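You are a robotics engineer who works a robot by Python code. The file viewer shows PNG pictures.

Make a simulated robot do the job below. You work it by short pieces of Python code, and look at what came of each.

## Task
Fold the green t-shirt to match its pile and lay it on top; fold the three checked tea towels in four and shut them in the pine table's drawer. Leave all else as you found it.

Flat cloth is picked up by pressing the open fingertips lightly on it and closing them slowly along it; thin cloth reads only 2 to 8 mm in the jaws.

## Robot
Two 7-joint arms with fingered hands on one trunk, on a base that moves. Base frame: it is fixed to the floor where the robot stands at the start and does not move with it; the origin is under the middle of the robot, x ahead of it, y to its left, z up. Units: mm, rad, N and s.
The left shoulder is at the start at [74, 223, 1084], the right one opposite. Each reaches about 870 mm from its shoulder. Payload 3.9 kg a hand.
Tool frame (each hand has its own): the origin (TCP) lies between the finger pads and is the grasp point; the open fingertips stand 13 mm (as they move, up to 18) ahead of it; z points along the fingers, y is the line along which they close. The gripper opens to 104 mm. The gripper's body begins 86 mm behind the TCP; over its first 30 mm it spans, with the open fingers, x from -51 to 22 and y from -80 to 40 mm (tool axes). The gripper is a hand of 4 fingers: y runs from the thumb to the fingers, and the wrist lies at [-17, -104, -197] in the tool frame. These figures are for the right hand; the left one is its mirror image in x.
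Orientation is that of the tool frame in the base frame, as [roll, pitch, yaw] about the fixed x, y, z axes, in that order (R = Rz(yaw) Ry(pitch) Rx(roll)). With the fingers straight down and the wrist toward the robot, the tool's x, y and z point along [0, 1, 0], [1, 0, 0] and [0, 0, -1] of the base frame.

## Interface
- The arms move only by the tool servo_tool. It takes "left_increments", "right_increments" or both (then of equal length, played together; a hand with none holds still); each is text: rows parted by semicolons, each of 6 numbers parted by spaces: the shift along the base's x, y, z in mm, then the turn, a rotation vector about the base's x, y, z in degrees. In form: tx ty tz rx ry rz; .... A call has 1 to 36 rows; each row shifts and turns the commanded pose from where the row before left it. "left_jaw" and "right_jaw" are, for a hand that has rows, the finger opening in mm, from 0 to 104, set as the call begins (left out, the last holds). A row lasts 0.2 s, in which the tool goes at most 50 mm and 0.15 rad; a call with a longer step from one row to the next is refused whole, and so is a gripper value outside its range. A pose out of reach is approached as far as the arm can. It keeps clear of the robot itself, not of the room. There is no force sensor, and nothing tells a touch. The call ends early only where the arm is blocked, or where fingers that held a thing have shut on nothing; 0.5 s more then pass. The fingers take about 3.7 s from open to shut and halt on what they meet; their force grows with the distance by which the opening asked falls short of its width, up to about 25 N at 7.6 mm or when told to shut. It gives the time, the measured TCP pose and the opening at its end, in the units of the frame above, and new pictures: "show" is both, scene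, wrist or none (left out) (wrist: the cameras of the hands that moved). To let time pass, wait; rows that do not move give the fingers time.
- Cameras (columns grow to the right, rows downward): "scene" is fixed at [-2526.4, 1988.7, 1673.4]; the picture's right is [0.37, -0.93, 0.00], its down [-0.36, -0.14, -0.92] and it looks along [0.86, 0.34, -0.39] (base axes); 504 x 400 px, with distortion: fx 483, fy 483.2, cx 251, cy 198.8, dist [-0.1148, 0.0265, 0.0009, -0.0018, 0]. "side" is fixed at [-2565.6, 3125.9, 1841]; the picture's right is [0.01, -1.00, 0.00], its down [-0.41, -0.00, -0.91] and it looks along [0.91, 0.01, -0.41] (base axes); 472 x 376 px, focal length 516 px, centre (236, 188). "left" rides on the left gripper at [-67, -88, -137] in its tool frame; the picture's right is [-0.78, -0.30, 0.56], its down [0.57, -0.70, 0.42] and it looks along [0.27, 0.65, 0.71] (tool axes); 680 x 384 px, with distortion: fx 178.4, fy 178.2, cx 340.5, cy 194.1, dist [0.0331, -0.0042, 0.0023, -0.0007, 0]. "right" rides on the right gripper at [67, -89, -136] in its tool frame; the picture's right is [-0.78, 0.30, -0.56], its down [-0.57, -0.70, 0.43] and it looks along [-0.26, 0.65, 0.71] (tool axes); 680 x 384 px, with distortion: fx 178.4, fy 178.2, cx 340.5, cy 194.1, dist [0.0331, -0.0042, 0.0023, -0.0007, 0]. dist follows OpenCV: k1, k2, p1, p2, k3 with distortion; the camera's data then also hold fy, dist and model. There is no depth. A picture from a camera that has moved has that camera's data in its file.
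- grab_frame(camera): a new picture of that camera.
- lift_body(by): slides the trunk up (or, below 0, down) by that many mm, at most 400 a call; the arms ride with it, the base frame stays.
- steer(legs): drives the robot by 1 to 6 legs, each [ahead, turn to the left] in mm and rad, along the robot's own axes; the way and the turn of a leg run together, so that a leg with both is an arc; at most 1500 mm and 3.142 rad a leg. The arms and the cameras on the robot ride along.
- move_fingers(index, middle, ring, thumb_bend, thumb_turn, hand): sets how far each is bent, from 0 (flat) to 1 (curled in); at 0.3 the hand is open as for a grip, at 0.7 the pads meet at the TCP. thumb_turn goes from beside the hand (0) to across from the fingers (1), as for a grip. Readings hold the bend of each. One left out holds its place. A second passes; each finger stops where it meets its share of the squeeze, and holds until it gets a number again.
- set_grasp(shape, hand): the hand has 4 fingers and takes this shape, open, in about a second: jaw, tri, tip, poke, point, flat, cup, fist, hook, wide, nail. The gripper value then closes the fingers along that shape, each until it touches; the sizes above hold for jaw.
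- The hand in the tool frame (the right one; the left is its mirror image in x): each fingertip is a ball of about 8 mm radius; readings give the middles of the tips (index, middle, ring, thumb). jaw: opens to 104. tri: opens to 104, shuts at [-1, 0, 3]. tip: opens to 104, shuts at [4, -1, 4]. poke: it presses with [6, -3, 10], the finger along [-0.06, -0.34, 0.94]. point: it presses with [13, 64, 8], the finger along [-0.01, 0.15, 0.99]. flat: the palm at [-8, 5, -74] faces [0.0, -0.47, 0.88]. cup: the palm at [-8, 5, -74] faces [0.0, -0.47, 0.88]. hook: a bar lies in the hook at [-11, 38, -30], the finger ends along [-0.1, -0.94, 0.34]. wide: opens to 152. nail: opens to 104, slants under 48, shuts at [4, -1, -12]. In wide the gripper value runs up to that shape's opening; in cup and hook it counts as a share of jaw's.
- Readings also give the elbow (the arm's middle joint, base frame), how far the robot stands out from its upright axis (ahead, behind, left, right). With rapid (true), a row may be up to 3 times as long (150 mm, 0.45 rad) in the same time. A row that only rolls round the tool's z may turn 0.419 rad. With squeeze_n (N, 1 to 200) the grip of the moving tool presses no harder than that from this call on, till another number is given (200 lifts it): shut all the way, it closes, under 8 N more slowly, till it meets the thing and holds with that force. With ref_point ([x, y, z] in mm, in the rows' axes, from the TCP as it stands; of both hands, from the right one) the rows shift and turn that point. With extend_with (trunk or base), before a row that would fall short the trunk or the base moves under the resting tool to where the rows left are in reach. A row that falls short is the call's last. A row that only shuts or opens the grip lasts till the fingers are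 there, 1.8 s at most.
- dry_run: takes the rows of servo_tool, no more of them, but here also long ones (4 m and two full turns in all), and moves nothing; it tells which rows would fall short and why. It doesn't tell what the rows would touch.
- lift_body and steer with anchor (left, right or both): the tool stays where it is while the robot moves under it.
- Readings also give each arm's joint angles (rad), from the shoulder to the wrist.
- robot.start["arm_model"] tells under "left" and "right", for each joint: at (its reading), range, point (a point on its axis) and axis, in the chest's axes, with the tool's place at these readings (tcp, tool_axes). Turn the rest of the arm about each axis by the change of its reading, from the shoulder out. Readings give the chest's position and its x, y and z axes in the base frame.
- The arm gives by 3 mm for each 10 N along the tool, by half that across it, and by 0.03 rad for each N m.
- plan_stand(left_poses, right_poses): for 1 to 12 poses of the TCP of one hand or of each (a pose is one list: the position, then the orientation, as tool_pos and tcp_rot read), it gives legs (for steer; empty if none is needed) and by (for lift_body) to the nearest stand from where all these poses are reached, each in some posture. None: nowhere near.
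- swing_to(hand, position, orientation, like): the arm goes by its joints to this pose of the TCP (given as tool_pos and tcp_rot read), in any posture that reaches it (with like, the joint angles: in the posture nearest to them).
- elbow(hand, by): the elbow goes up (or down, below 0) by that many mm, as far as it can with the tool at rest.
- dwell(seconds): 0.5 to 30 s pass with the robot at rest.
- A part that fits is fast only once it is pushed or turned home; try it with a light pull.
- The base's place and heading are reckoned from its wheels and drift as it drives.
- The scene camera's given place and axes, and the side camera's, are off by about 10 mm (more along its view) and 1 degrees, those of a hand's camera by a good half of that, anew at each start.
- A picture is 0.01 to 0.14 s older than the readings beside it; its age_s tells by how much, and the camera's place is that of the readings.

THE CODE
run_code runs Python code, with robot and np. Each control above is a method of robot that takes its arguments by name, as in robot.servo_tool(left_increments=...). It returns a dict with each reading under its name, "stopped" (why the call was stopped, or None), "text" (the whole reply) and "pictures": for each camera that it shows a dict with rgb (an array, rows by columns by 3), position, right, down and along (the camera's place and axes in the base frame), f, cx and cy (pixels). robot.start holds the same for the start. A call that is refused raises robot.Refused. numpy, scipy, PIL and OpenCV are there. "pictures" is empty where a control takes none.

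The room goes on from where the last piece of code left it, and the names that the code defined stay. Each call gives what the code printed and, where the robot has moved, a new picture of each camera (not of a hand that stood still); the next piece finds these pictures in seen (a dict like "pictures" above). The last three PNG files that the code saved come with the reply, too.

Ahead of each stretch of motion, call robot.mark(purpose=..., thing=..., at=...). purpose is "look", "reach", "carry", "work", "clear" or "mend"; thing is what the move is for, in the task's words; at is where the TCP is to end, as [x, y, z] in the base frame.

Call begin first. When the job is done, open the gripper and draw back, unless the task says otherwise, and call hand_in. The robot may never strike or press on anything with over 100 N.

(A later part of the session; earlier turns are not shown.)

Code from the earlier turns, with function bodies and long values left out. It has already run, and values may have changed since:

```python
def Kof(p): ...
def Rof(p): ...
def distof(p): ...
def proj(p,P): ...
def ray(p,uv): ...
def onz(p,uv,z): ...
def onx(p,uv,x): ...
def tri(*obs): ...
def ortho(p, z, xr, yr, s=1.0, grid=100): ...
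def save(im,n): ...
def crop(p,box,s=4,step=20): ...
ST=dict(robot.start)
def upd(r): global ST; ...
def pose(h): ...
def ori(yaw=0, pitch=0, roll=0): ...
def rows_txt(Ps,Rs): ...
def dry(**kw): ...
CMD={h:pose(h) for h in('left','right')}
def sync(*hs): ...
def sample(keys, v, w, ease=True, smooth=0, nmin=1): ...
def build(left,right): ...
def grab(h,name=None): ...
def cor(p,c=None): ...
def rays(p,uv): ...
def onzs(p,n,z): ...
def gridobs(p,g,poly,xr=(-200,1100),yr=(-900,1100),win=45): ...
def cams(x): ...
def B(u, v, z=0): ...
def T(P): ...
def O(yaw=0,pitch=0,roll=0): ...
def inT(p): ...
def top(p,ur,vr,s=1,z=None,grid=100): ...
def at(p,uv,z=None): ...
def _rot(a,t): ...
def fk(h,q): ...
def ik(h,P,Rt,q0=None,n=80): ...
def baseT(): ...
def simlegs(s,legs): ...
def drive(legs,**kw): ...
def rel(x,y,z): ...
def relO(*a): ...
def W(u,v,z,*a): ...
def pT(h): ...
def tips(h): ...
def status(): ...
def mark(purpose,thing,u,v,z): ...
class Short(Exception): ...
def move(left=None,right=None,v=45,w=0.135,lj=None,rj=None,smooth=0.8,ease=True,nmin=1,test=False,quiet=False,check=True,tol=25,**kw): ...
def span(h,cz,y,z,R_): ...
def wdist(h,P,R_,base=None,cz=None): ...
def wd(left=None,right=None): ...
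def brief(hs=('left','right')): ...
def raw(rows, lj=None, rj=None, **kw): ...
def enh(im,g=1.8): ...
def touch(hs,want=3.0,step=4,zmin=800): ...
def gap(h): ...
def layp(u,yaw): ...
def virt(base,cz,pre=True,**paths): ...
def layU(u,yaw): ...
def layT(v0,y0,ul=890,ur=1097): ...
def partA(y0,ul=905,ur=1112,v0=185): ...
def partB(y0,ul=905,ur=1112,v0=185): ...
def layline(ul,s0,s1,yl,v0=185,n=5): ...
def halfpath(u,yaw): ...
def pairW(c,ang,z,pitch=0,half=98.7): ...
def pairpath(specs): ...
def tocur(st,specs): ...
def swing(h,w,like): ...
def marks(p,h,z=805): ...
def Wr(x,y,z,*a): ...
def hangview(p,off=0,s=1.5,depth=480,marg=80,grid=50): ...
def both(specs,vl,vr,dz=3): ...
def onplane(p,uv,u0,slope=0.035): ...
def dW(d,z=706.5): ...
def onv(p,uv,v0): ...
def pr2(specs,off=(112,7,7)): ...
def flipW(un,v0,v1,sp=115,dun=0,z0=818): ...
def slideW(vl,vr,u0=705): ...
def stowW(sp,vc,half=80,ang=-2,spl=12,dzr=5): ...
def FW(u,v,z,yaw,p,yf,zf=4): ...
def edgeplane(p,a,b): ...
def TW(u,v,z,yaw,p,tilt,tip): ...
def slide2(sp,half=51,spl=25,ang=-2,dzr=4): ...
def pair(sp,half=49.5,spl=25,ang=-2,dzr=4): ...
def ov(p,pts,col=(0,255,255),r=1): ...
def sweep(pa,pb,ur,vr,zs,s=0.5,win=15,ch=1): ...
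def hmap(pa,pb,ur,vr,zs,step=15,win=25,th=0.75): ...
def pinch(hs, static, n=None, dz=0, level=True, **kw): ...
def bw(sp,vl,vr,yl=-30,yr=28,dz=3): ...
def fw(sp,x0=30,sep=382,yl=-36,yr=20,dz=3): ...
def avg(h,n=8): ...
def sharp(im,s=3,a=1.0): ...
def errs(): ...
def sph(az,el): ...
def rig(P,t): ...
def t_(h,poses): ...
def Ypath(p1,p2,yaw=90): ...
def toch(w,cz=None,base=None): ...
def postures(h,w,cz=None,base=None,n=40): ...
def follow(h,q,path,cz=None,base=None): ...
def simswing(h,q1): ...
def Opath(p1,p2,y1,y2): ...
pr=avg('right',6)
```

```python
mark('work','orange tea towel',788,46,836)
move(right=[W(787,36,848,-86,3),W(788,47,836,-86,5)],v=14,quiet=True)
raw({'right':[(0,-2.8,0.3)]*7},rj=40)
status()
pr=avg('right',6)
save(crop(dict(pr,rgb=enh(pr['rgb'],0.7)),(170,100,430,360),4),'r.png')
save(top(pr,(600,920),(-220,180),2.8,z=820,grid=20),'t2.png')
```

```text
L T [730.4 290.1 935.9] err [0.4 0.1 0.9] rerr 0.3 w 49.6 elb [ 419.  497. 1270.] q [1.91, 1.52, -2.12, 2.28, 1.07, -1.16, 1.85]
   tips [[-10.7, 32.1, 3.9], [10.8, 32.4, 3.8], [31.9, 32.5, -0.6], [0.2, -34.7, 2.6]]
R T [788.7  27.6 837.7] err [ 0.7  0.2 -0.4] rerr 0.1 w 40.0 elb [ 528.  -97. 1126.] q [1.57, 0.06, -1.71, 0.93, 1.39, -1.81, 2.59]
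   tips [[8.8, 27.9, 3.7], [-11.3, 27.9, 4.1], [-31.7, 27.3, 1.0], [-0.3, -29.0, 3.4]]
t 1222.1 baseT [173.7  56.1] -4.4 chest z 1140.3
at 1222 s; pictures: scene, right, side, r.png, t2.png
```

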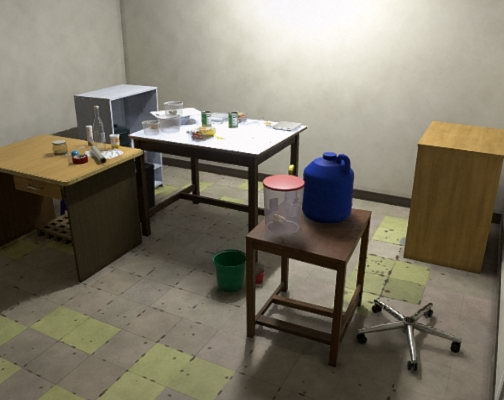

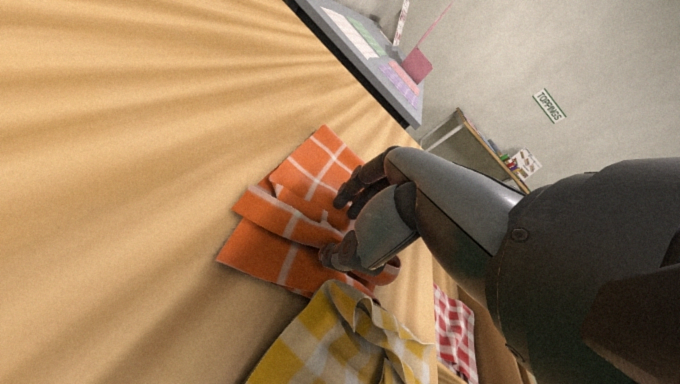

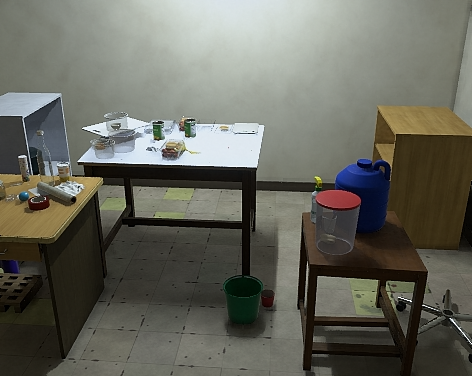

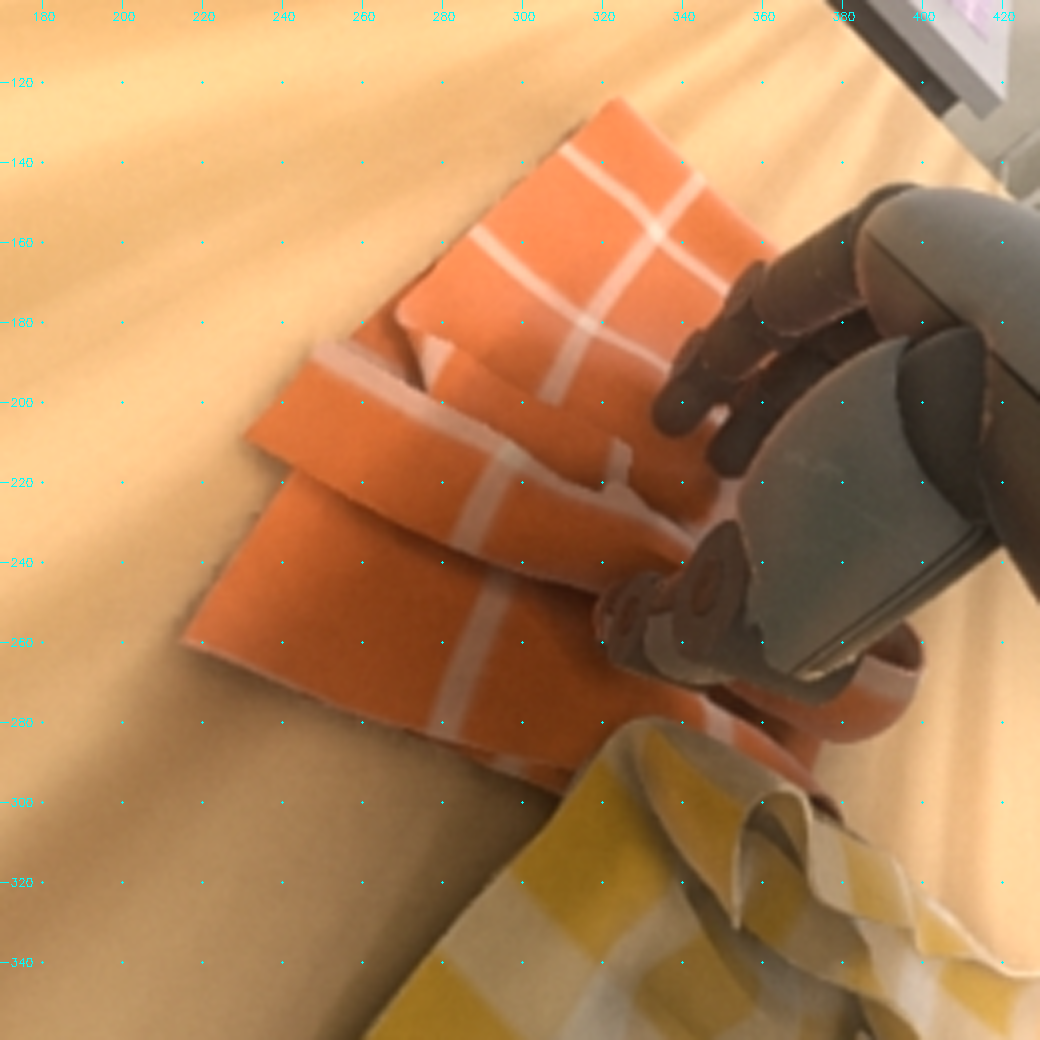

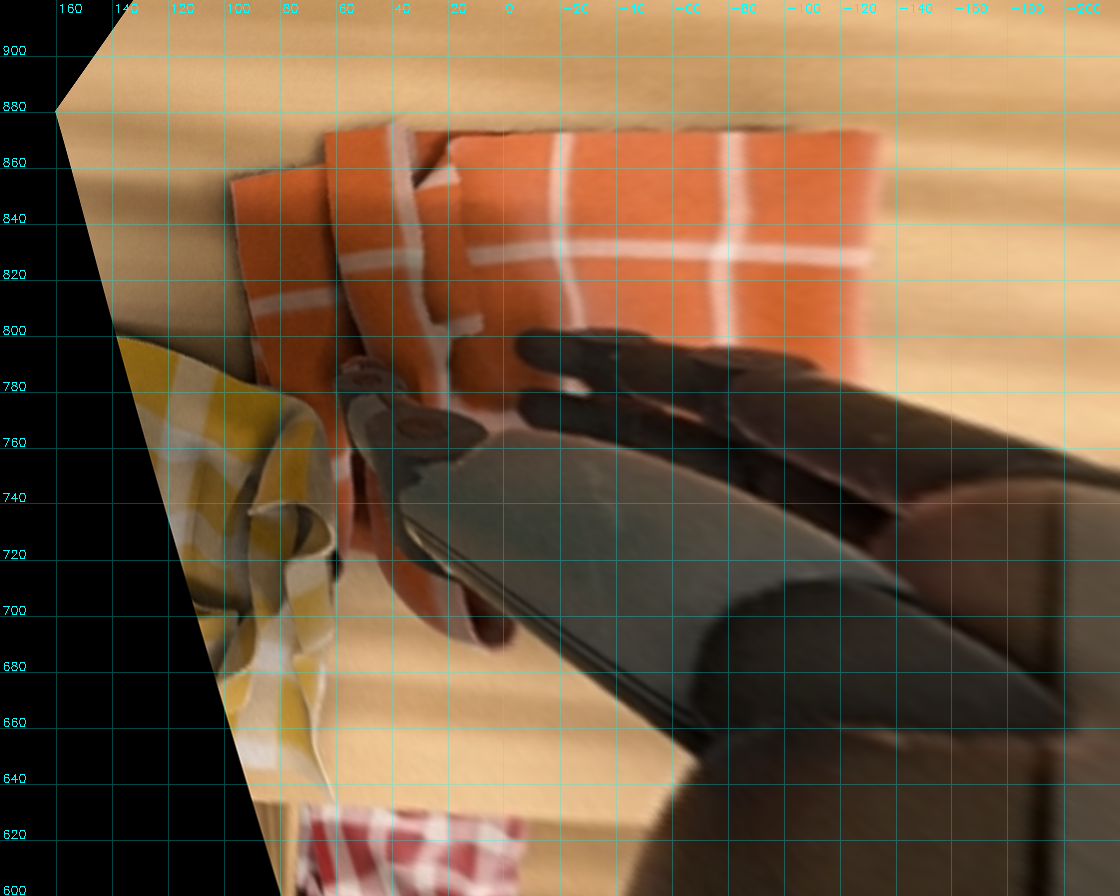

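```python
pl0=avg('left',6)
mark('reach','orange tea towel',795,-105,880)
move(right=[W(789,20,875,-86,0),W(793,-40,900,-87,0),W(795,-105,885,-88,0)],left=[W(715,250,925,15,-10),W(695,200,905,0,-15),W(690,165,885,-8,-18)],lj=70,rj=42,v=35)
pl=avg('left',6); pr=avg('right',6)
save(crop(dict(pl,rgb=sharp(pl['rgb'],1.5)),(280,100,600,384),3.5),'l.png')
save(top(pl,(600,920),(-80,320),2.8,z=820,grid=20),'t.png')
save(top(marks(pr,'right',812),(640,920),(-240,100),3,z=816,grid=20),'t2.png')
```

```text
L T [690.3 165.3 885.6] err [0.3 0.3 0.6] rerr 0.4 w 69.9 elb [ 482.  447. 1267.] q [1.85, 1.25, -2.04, 2.22, 1.29, -0.89, 1.34]
   tips [[-10.3, 42.2, 3.1], [11.2, 43.0, 4.5], [32.8, 43.0, -0.1], [0.0, -43.4, 3.0]]
R T [ 794.9 -104.8  884.3] err [-0.1  0.2 -0.7] rerr 0.2 w 41.5 elb [ 530. -235. 1182.] q [1.6, 0.58, -1.69, 1.41, 1.42, -1.75, 2.6]
   tips [[8.7, 28.6, 4.5], [-10.3, 29.1, 4.5], [-32.0, 29.3, 1.0], [-0.3, -29.0, 3.4]]
t 1224.2 baseT [173.7  56.1] -4.4 chest z 1140.5
at 1224 s; pictures: scene, right, left, side, l.png, t.png, t2.png
```

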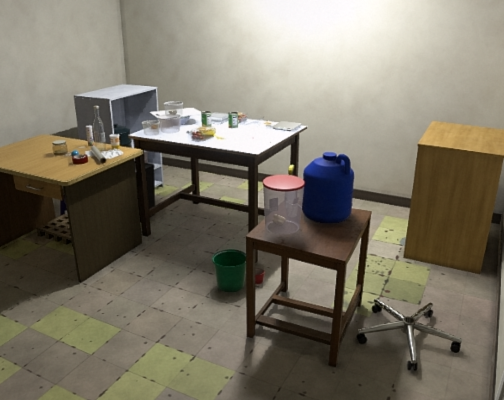

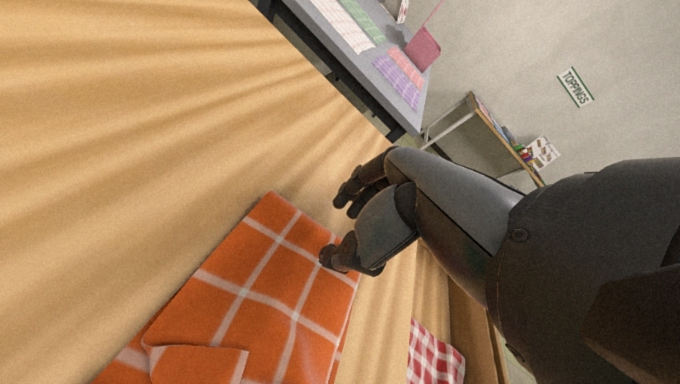

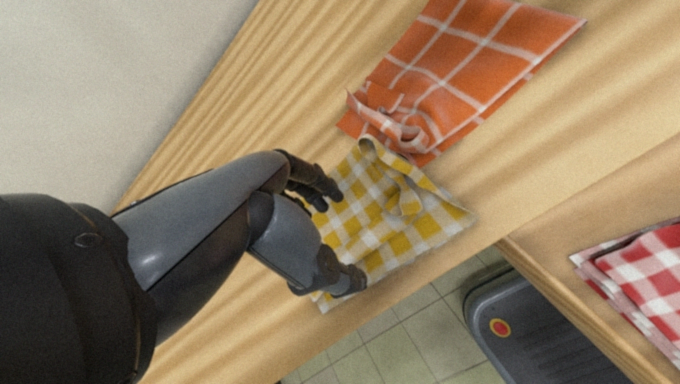

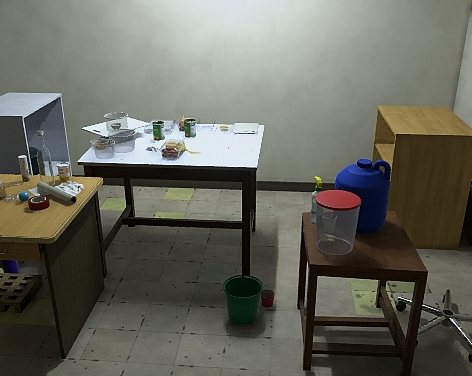

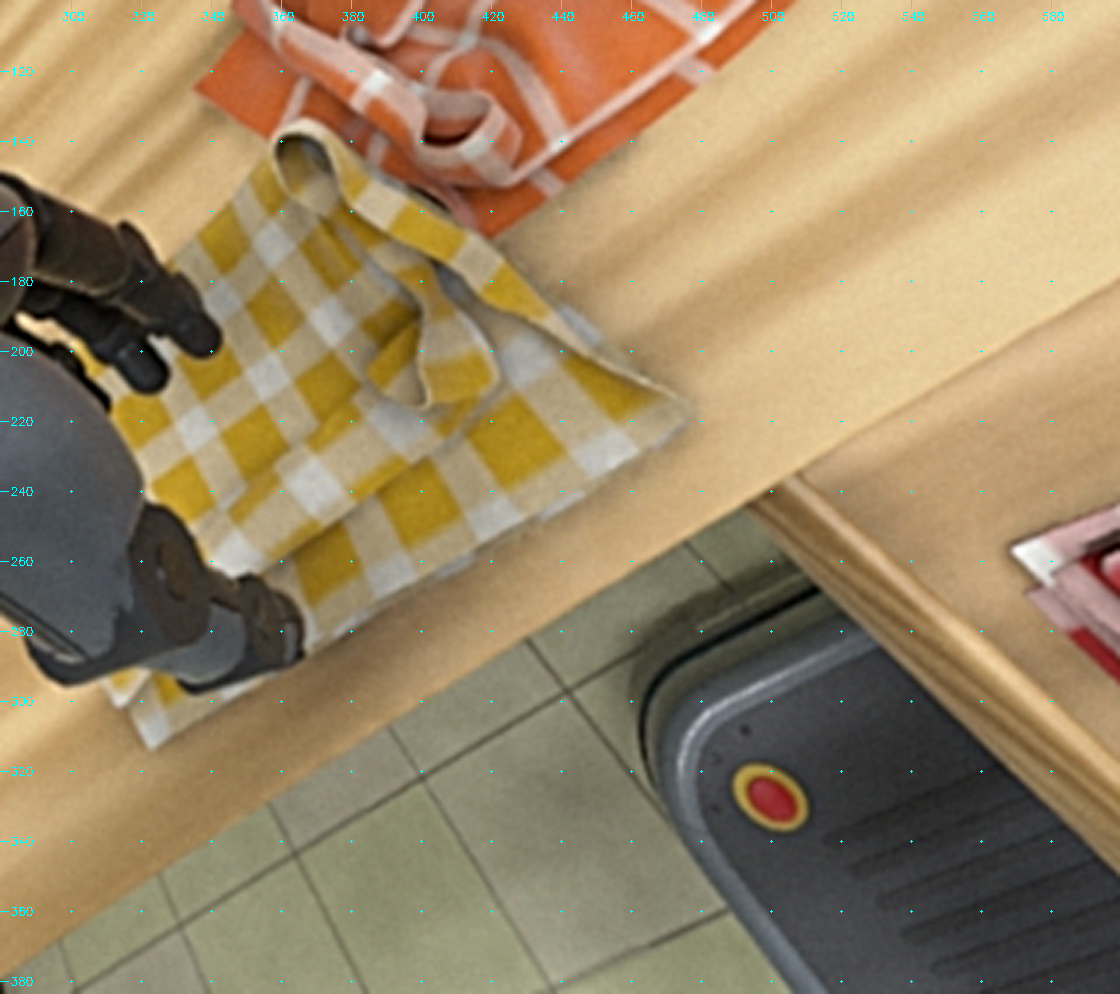

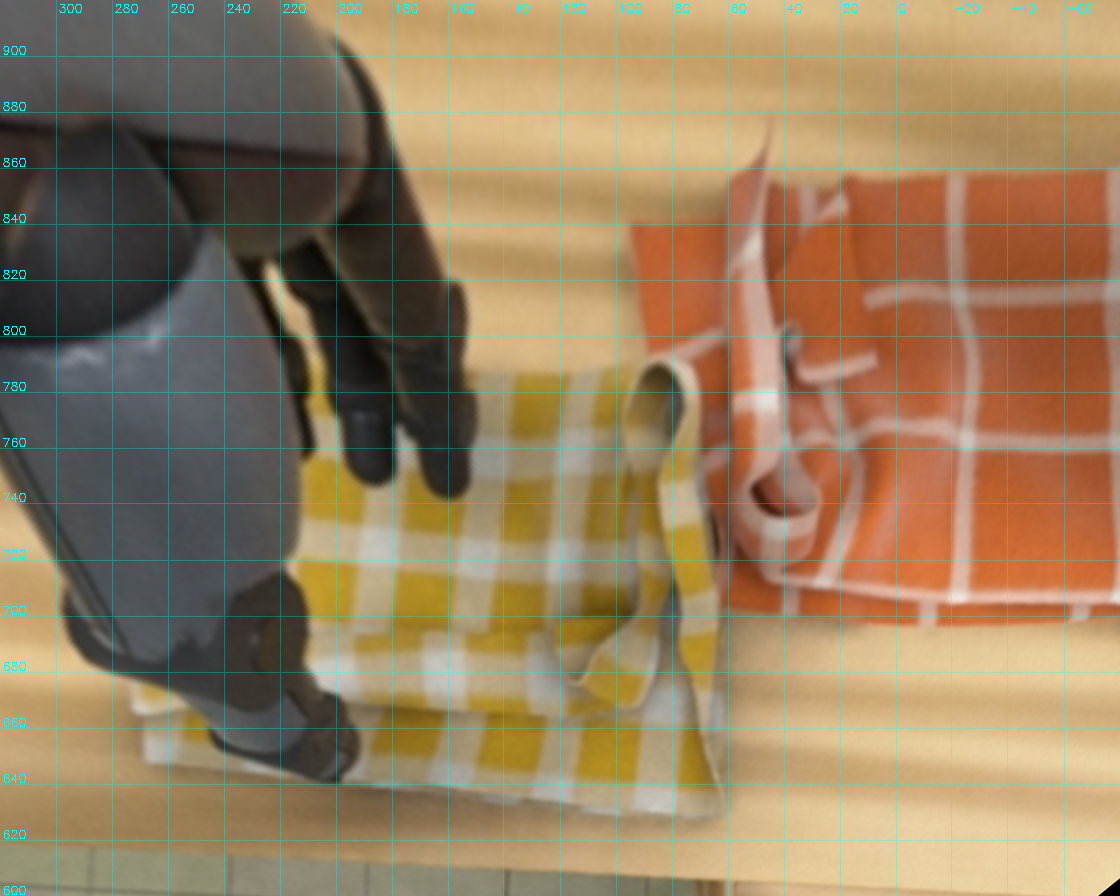

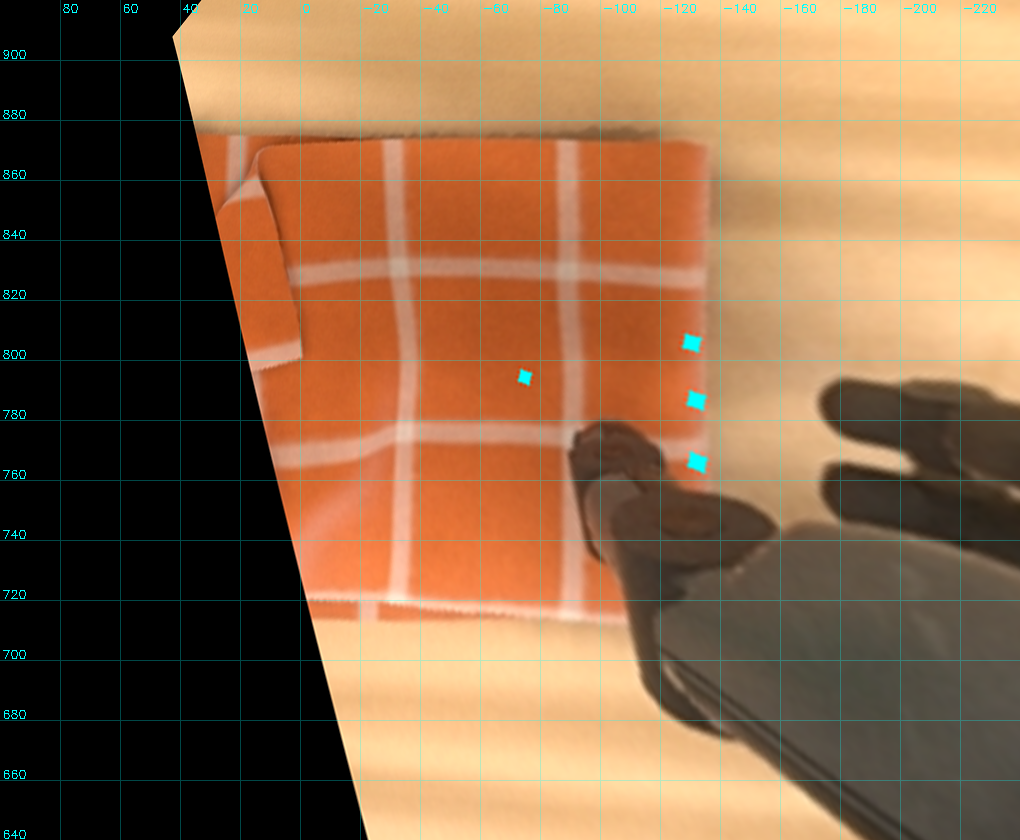

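```python
def zmatch(pa,pb,u,v,r=14,zs=np.arange(804,850,1.0)):
    best=[]
    for z in zs:
        a=ortho(inT(pa),z,(u-r,u+r),(v-r,v+r),2,10000).astype(float)[12:,:,2]; b=ortho(inT(pb),z,(u-r,u+r),(v-r,v+r),2,10000).astype(float)[12:,:,2]
        a-=a.mean(); b-=b.mean(); best.append((a*b).sum()/np.sqrt((a*a).sum()*(b*b).sum()+1e-9))
    k=int(np.argmax(best)); return zs[k],round(best[k],2)
for u,v in [(722,150),(722,185),(760,150),(680,150),(680,180),(652,160),(720,118)]:
    print(u,v,zmatch(pl0,pl,u,v))
```

```text
722 150 (np.float64(849.0), np.float64(0.81))
722 185 (np.float64(804.0), np.float64(0.35))
760 150 (np.float64(849.0), np.float64(0.58))
680 150 (np.float64(849.0), np.float64(-0.29))
680 180 (np.float64(816.0), np.float64(0.64))
652 160 (np.float64(825.0), np.float64(0.23))
720 118 (np.float64(849.0), np.float64(0.09))
at 1224 s; pictures: none, as the robot has not moved
```

```python
mark('work','yellow tea towel',590,150,840)
move(left=[FW(726,146,845,-5,-18,43),FW(722,142,823,-5,-18,43),FW(700,143,822,-5,-18,43),FW(668,145,823,-5,-18,43)],v=14,quiet=True)
print(tips('left').round())
pl=avg('left',4)
save(crop(dict(pl,rgb=sharp(pl['rgb'],1.5)),(280,60,560,330),4),'l.png')
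```

```text
[[666. 136. 825.]
 [668. 157. 823.]
 [672. 179. 828.]
 [586. 153. 852.]]
at 1226 s; pictures: scene, left, side, l.png
```

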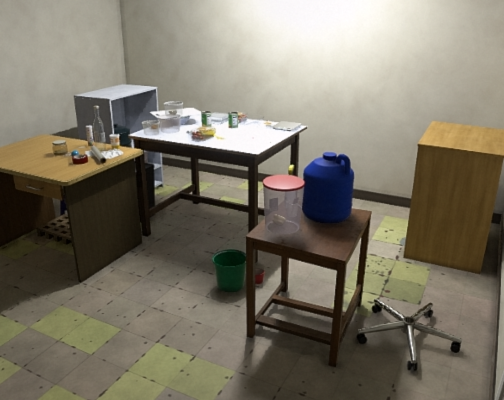

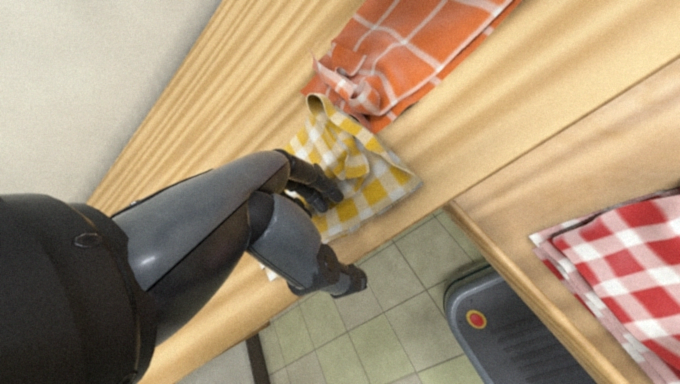

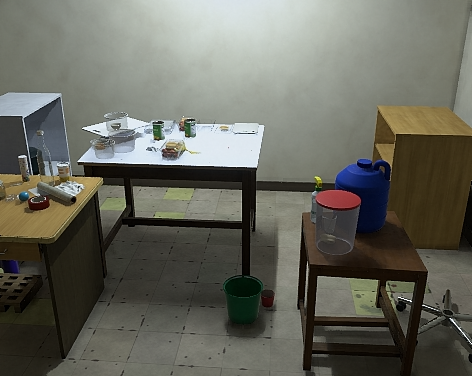

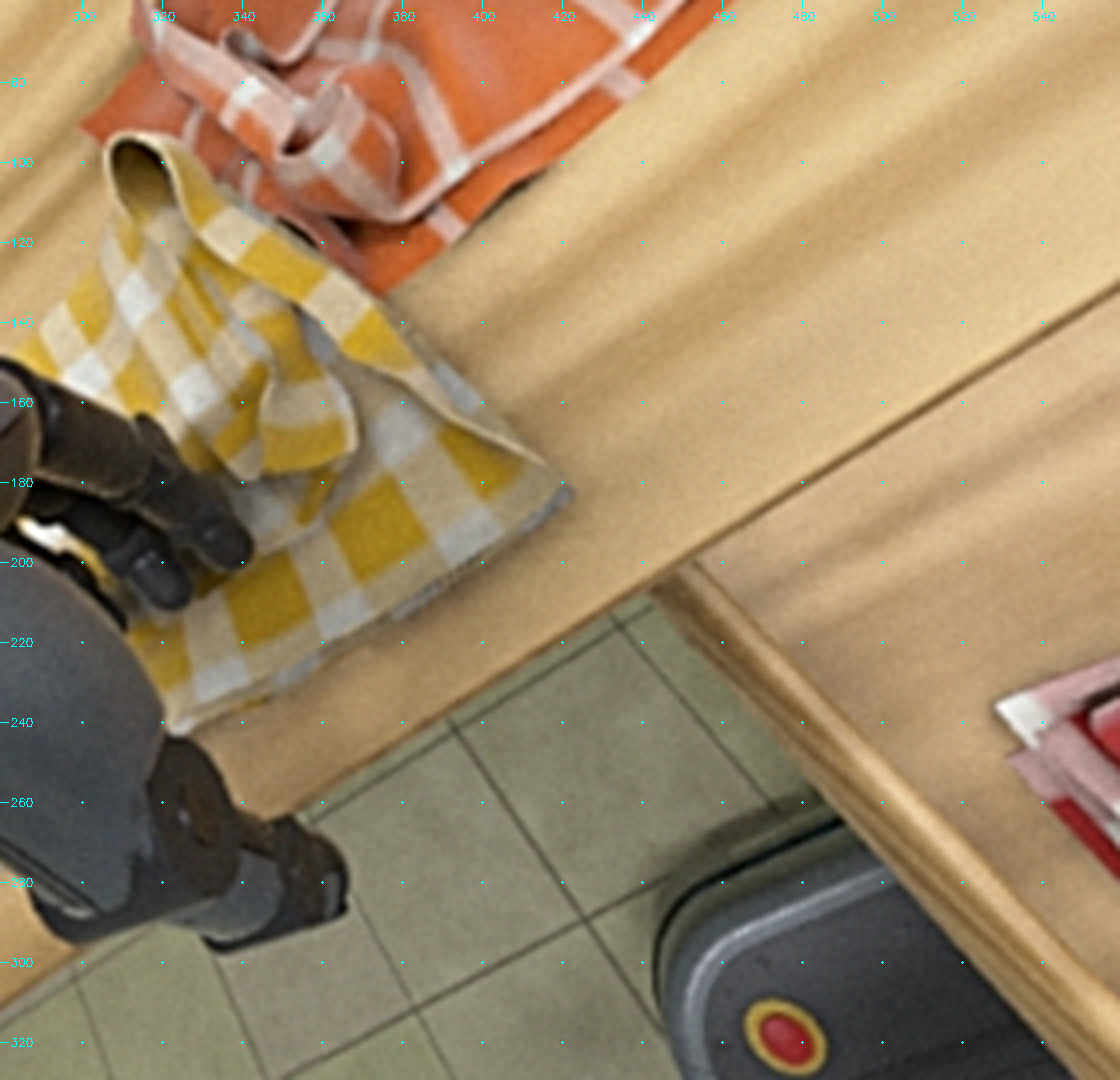

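```python
mark('mend','yellow tea towel',600,105,835)
move(left=[FW(680,146,838,0,-18,43),FW(715,146,838,8,-18,43),FW(724,146,821,10,-18,43)],v=20,quiet=True)
touch(['left'],want=2.0,step=3)
print(tips('left').round(1))
pl=avg('left',4)
save(crop(dict(pl,rgb=sharp(pl['rgb'],1.5)),(280,100,500,330),5),'l.png')
```

```text
L cmd z 835.1 err [0.3 0.4 1.1] rot [ 0.1  0.3 -0.2] w 69.9 tips [[-10.3, 42.2, 3.1], [11.2, 43.0, 4.5], [32.8, 43.0, -0.1], [0.0, -43.4, 3.0]] [0.43, 0.43, 0.43, 0.44, 0.99]
[[725.5 136.  820. ]
 [722.2 157.3 818.4]
 [720.  178.8 822.9]
 [643.8 132.4 847. ]]
at 1229 s; pictures: scene, left, side, l.png
```

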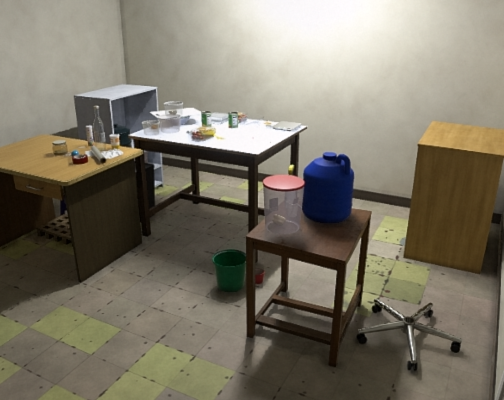

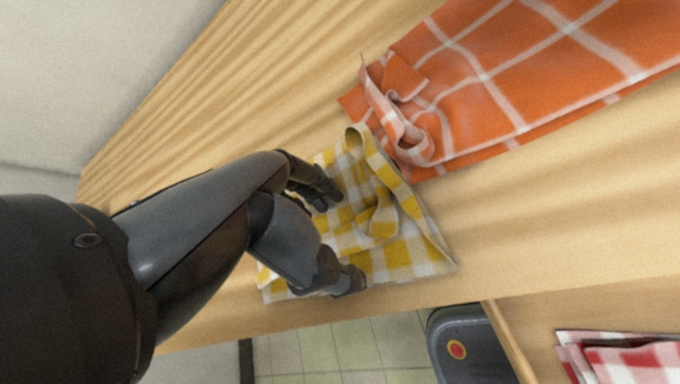

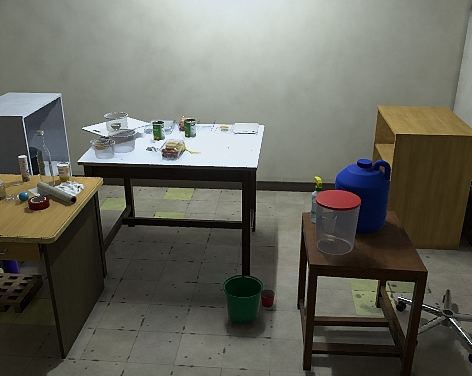

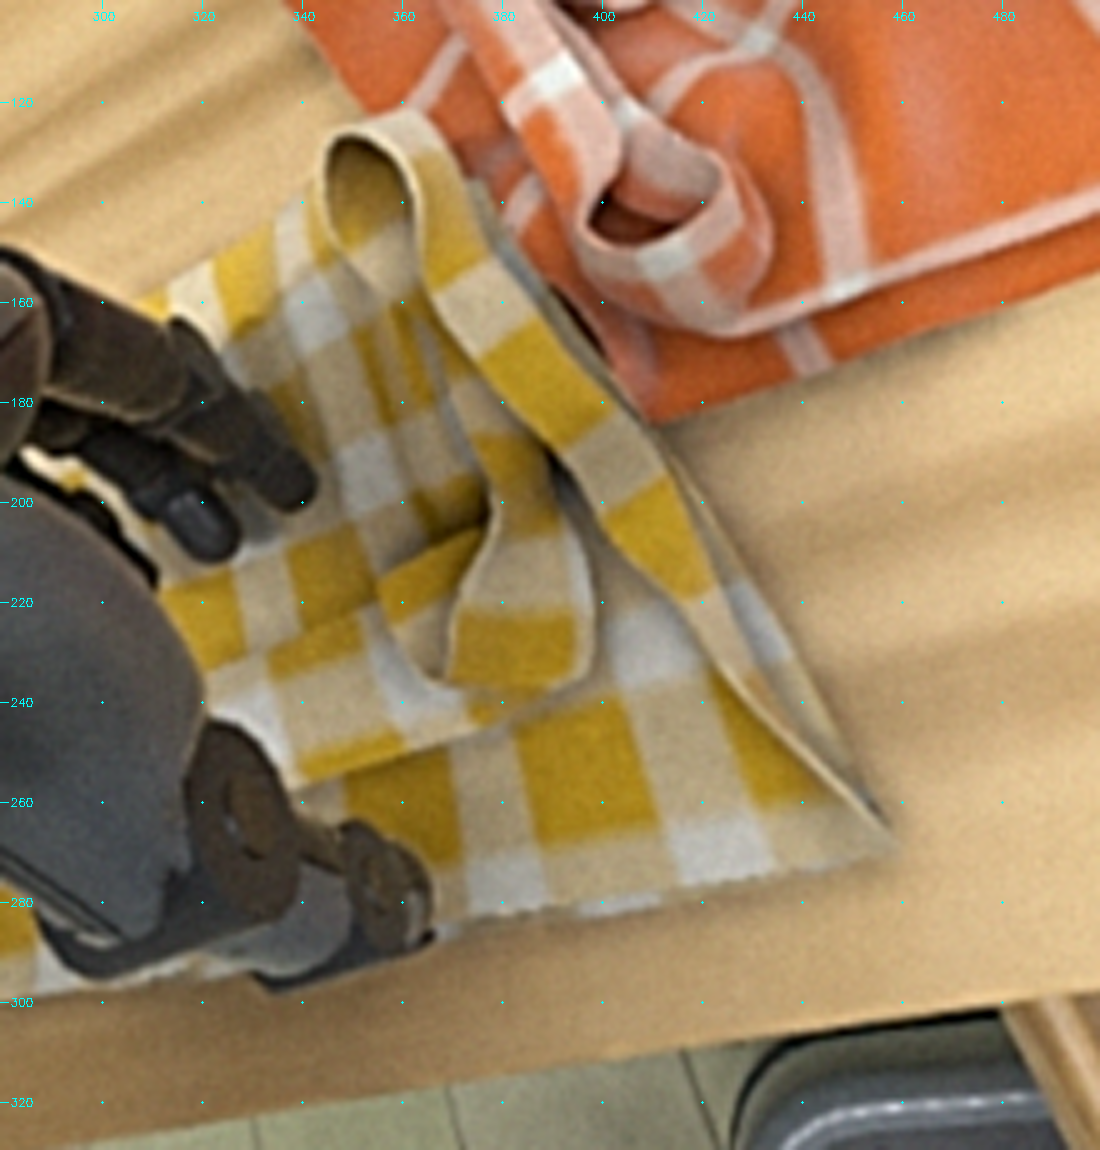

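```python
Lgo=[W(690,150,880,15,-12),W(715,215,885,55,-6),W(728,254,855,83,-3)]
Rgo=[W(795,-110,875,-89,-2),W(795,-113,865,-90,-3),W(795,-115,855,-90,-3)]
Ll=[W(728,254,818,83,-3),W(726,234,818,83,-3),W(728,232,870,80,0),W(738,218,940,62,0),W(755,190,1000,30,0),W(765,165,1050,0,4),W(768,155,1070,-9,8)]
Rl=[W(795,-115,822,-90,-3),W(795,-95,822,-90,-3),W(795,-92,874,-86,0),W(795,-70,944,-66,0),W(795,-30,1004,-32,0),W(795,5,1054,0,4),W(795,15,1074,9,8)]
move(left=Lgo+Ll,right=Rgo+Rl,test=True)
for h,p in (('left',Lgo+Ll),('right',Rgo+Rl)):
    es,qs=follow(h,ST[h+'_joint angles'],p); print(es.round()); print(qs.round(2))
```

```text
27 rows: every row is in reach
[0. 0. 0. 0. 0. 0. 0. 0. 0. 0.]
[[ 1.8  1.2 -2.   2.3  1.1 -1.1  1.9]
 [ 1.8  1.1 -2.   2.2  1.2 -1.4  2.5]
 [ 1.7  1.  -2.   2.   1.4 -1.5  2.8]
 [ 1.7  1.  -2.   1.9  1.4 -1.4  2.8]
 [ 1.7  0.9 -2.   1.9  1.4 -1.5  2.8]
 [ 1.8  1.  -2.   2.   1.4 -1.6  2.8]
 [ 1.9  1.1 -2.   2.1  1.4 -1.5  2.5]
 [ 2.   1.2 -1.9  2.2  1.2 -1.3  2. ]
 [ 2.   1.4 -1.9  2.2  1.2 -1.1  1.5]
 [ 2.   1.4 -1.9  2.2  1.1 -0.9  1.4]]
[0. 0. 0. 0. 0. 0. 0. 0. 0. 0.]
[[ 1.6  0.6 -1.7  1.4  1.4 -1.7  2.6]
 [ 1.6  0.6 -1.7  1.4  1.4 -1.7  2.6]
 [ 1.6  0.6 -1.7  1.4  1.4 -1.7  2.6]
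 [ 1.5  0.6 -1.7  1.4  1.4 -1.6  2.6]
 [ 1.5  0.5 -1.7  1.3  1.4 -1.6  2.6]
 [ 1.6  0.6 -1.7  1.4  1.4 -1.7  2.6]
 [ 1.7  0.7 -1.7  1.6  1.3 -1.7  2.4]
 [ 1.8  0.8 -1.6  1.8  1.2 -1.5  1.9]
 [ 1.8  0.9 -1.6  1.9  1.2 -1.2  1.4]
 [ 1.8  1.  -1.6  1.9  1.1 -1.1  1.3]]
at 1229 s; pictures: scene, side
```

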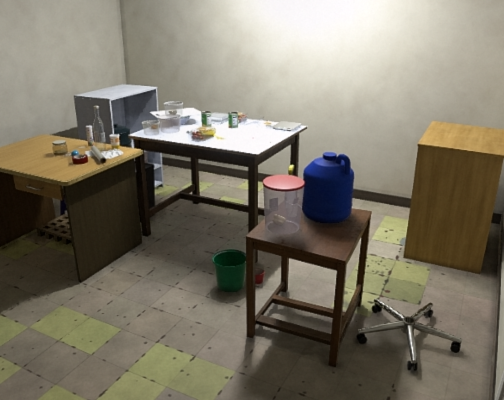

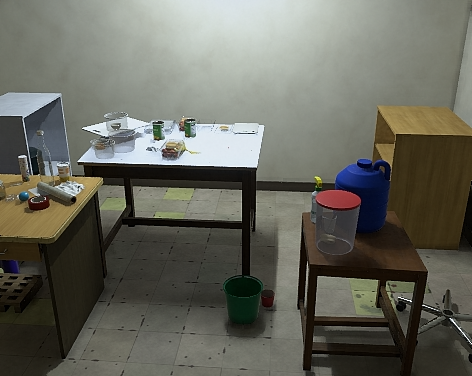

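```python
for i in range(3):
    raw({'left':[(0,0,-2)]}); e=pose('left')[0][2]-CMD['left'][0][2]; print(round(e,1),tips('left')[:2,2].round(1))
    if e>1.6: break
```

```text
1.1 [818.  816.4]
1.0 [815.9 814.3]
0.9 [813.8 812.2]
at 1230 s; pictures: scene, left, side
```

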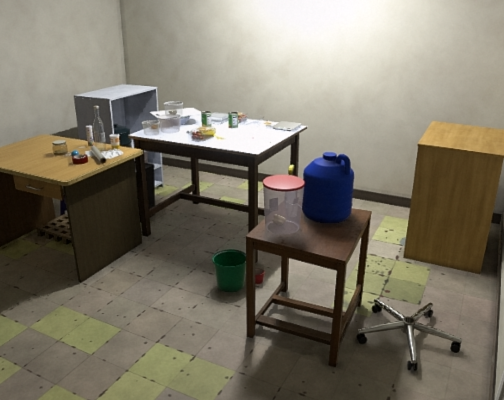

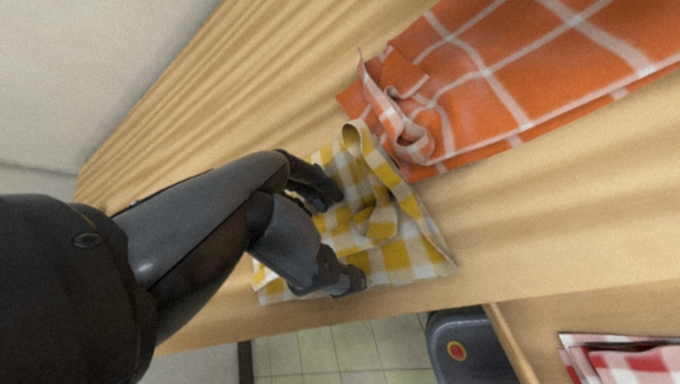

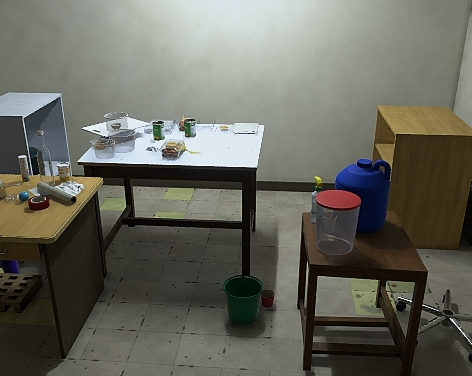

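```python
mark('mend','yellow tea towel',620,140,830)
raw({'left':[(-6,0.5,0.5)]+[(-9,0.7,0.15)]*5})
print(tips('left').round(1)); brief(['left'])
pl=avg('left',4)
save(crop(dict(pl,rgb=sharp(pl['rgb'],1.5)),(280,80,500,310),5),'l.png')
```

```text
[[674.4 140.2 815.4]
 [671.1 161.4 813.8]
 [668.8 182.9 818.2]
 [592.6 136.5 842.2]]
L cmd z 830.3 err [0.2 0.5 1.2] rot [ 0.1  0.2 -0.2] w 69.9 tips [[-10.3, 42.2, 3.1], [11.2, 43.0, 4.5], [32.8, 43.0, -0.1], [0.0, -43.4, 3.0]] [0.43, 0.43, 0.43, 0.44, 0.99]
at 1232 s; pictures: scene, left, side, l.png
```

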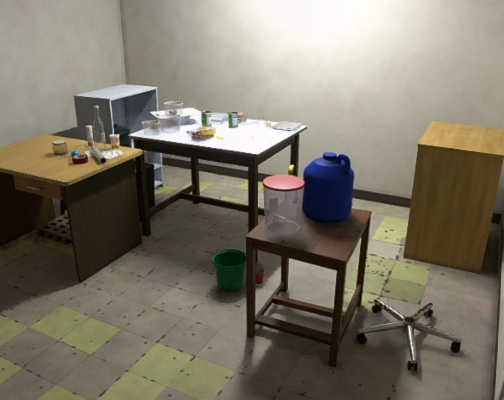

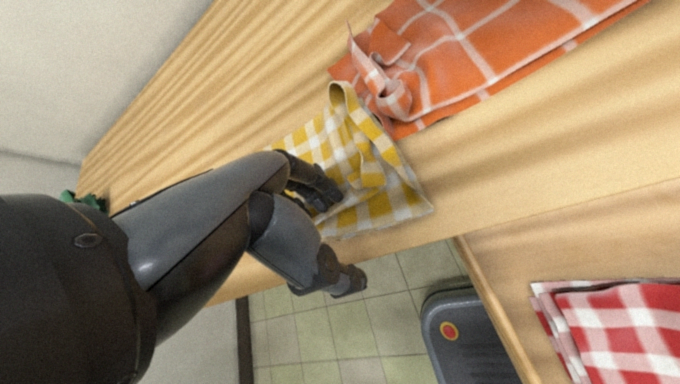

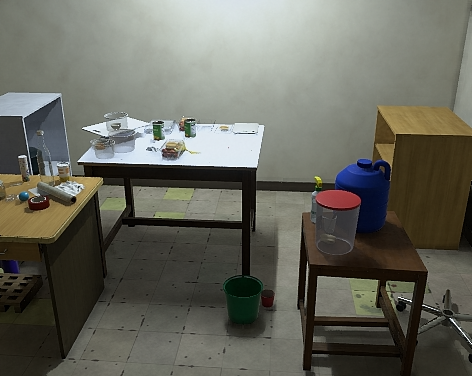

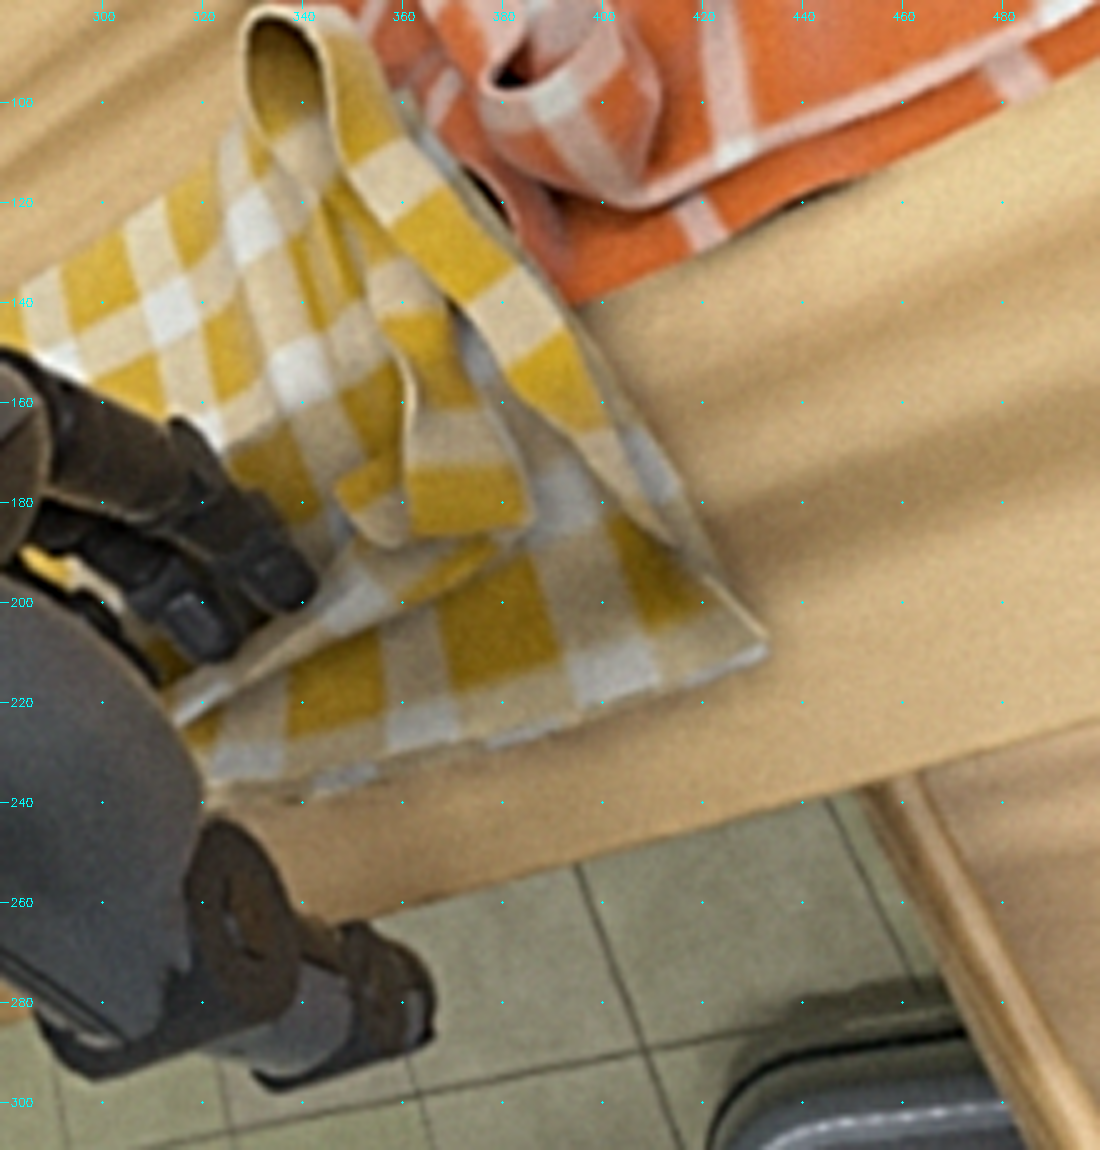

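```python
raw({'left':[(-8,0.5,0.2)]*5})
print(tips('left').round(1)); brief(['left'])
pl=avg('left',4)
save(crop(dict(pl,rgb=sharp(pl['rgb'],1.5)),(260,50,480,280),5),'l.png')
```

```text
[[634.8 143.  816.2]
 [631.5 164.2 814.6]
 [629.2 185.7 819.1]
 [553.1 139.1 843.2]]
L cmd z 831.3 err [0.6 0.7 1.1] rot [ 0.1  0.3 -0.1] w 69.9 tips [[-10.3, 42.2, 3.1], [11.2, 43.0, 4.5], [32.8, 43.0, -0.1], [0.0, -43.4, 3.0]] [0.43, 0.43, 0.43, 0.44, 0.99]
at 1233 s; pictures: scene, left, side, l.png
```

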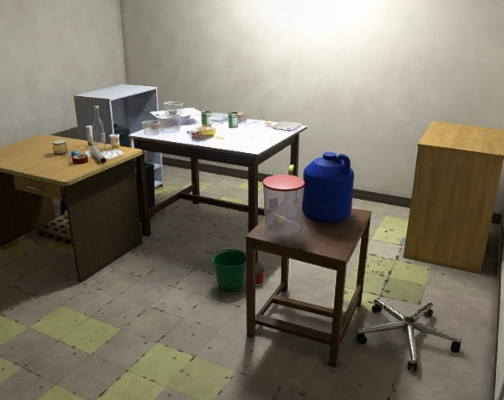

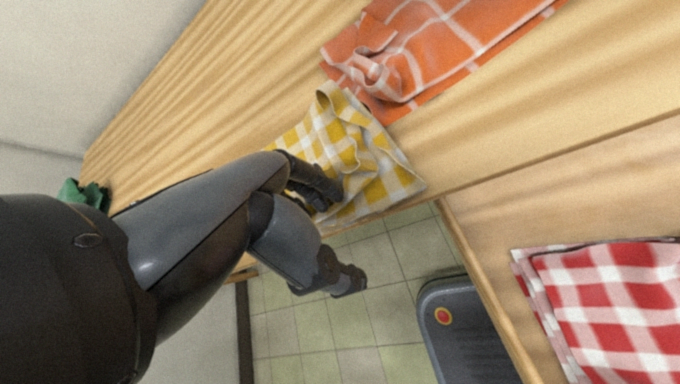

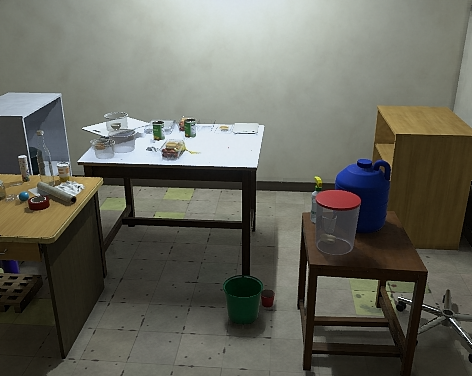

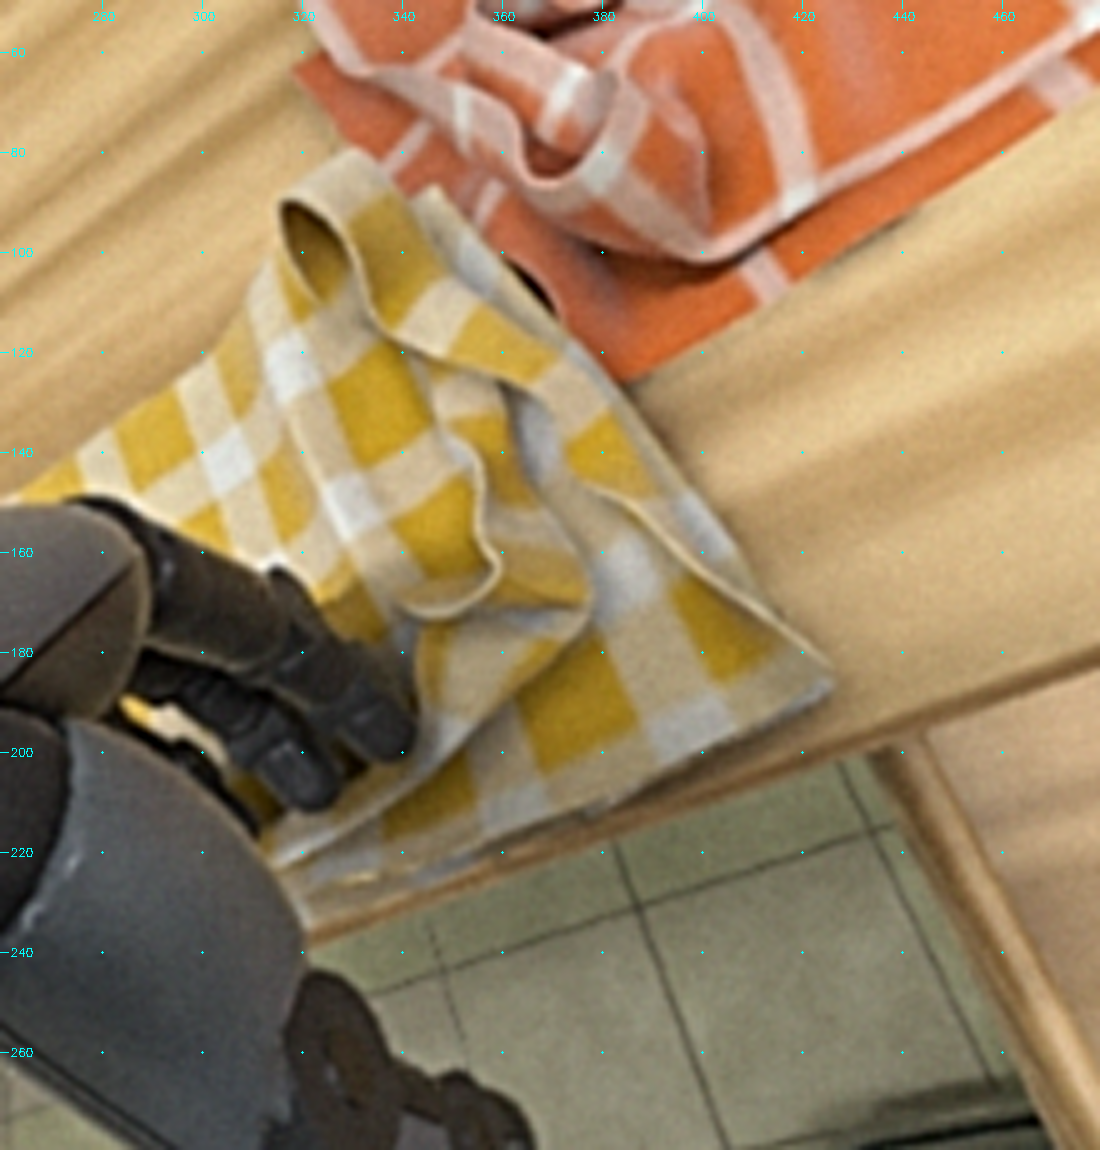

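```python
mark('reach','yellow tea towel',712,256,858)
move(left=[FW(630,152,845,10,-18,43),W(625,170,890,22,-12),W(685,225,890,58,-6),W(712,256,858,85,-3)],right=[W(795,-108,880,-89,-1),W(795,-112,872,-90,-2),W(795,-114,865,-90,-3),W(795,-115,860,-90,-3)],lj=44,rj=44,v=35)
pl=avg('left',6); pr=avg('right',6)
save(top(marks(pl,'left',812),(580,860),(100,360),3.6,z=812,grid=20),'t.png')
save(top(marks(pr,'right',816),(640,920),(-240,40),3.4,z=816,grid=20),'t2.png')
print(tips('left').round(),tips('right').round())
```

```text
L T [712.5 256.7 859.1] err [0.5 0.7 1.1] rerr 0.3 w 44.1 elb [ 518.  401. 1262.] q [1.84, 1.04, -2.1, 2.04, 1.5, -1.44, 2.83]
   tips [[-9.2, 30.6, 4.1], [11.1, 29.6, 4.1], [32.1, 30.1, 0.1], [0.4, -30.9, 3.2]]
R T [ 795.5 -114.2  859.7] err [ 0.5  0.8 -0.3] rerr 0.2 w 43.2 elb [ 529. -244. 1169.] q [1.56, 0.6, -1.69, 1.4, 1.41, -1.69, 2.61]
   tips [[8.7, 28.6, 4.5], [-10.8, 29.9, 4.2], [-31.3, 29.8, 1.4], [0.9, -30.5, 2.7]]
t 1236.1 baseT [173.7  56.1] -4.4 chest z 1140.2
[[724. 286. 853.]
 [704. 287. 853.]
 [683. 289. 857.]
 [709. 226. 858.]] [[ 804. -143.  854.]
 [ 785. -144.  854.]
 [ 764. -144.  857.]
 [ 796.  -84.  859.]]
at 1236 s; pictures: scene, right, left, side, t.png, t2.png
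```

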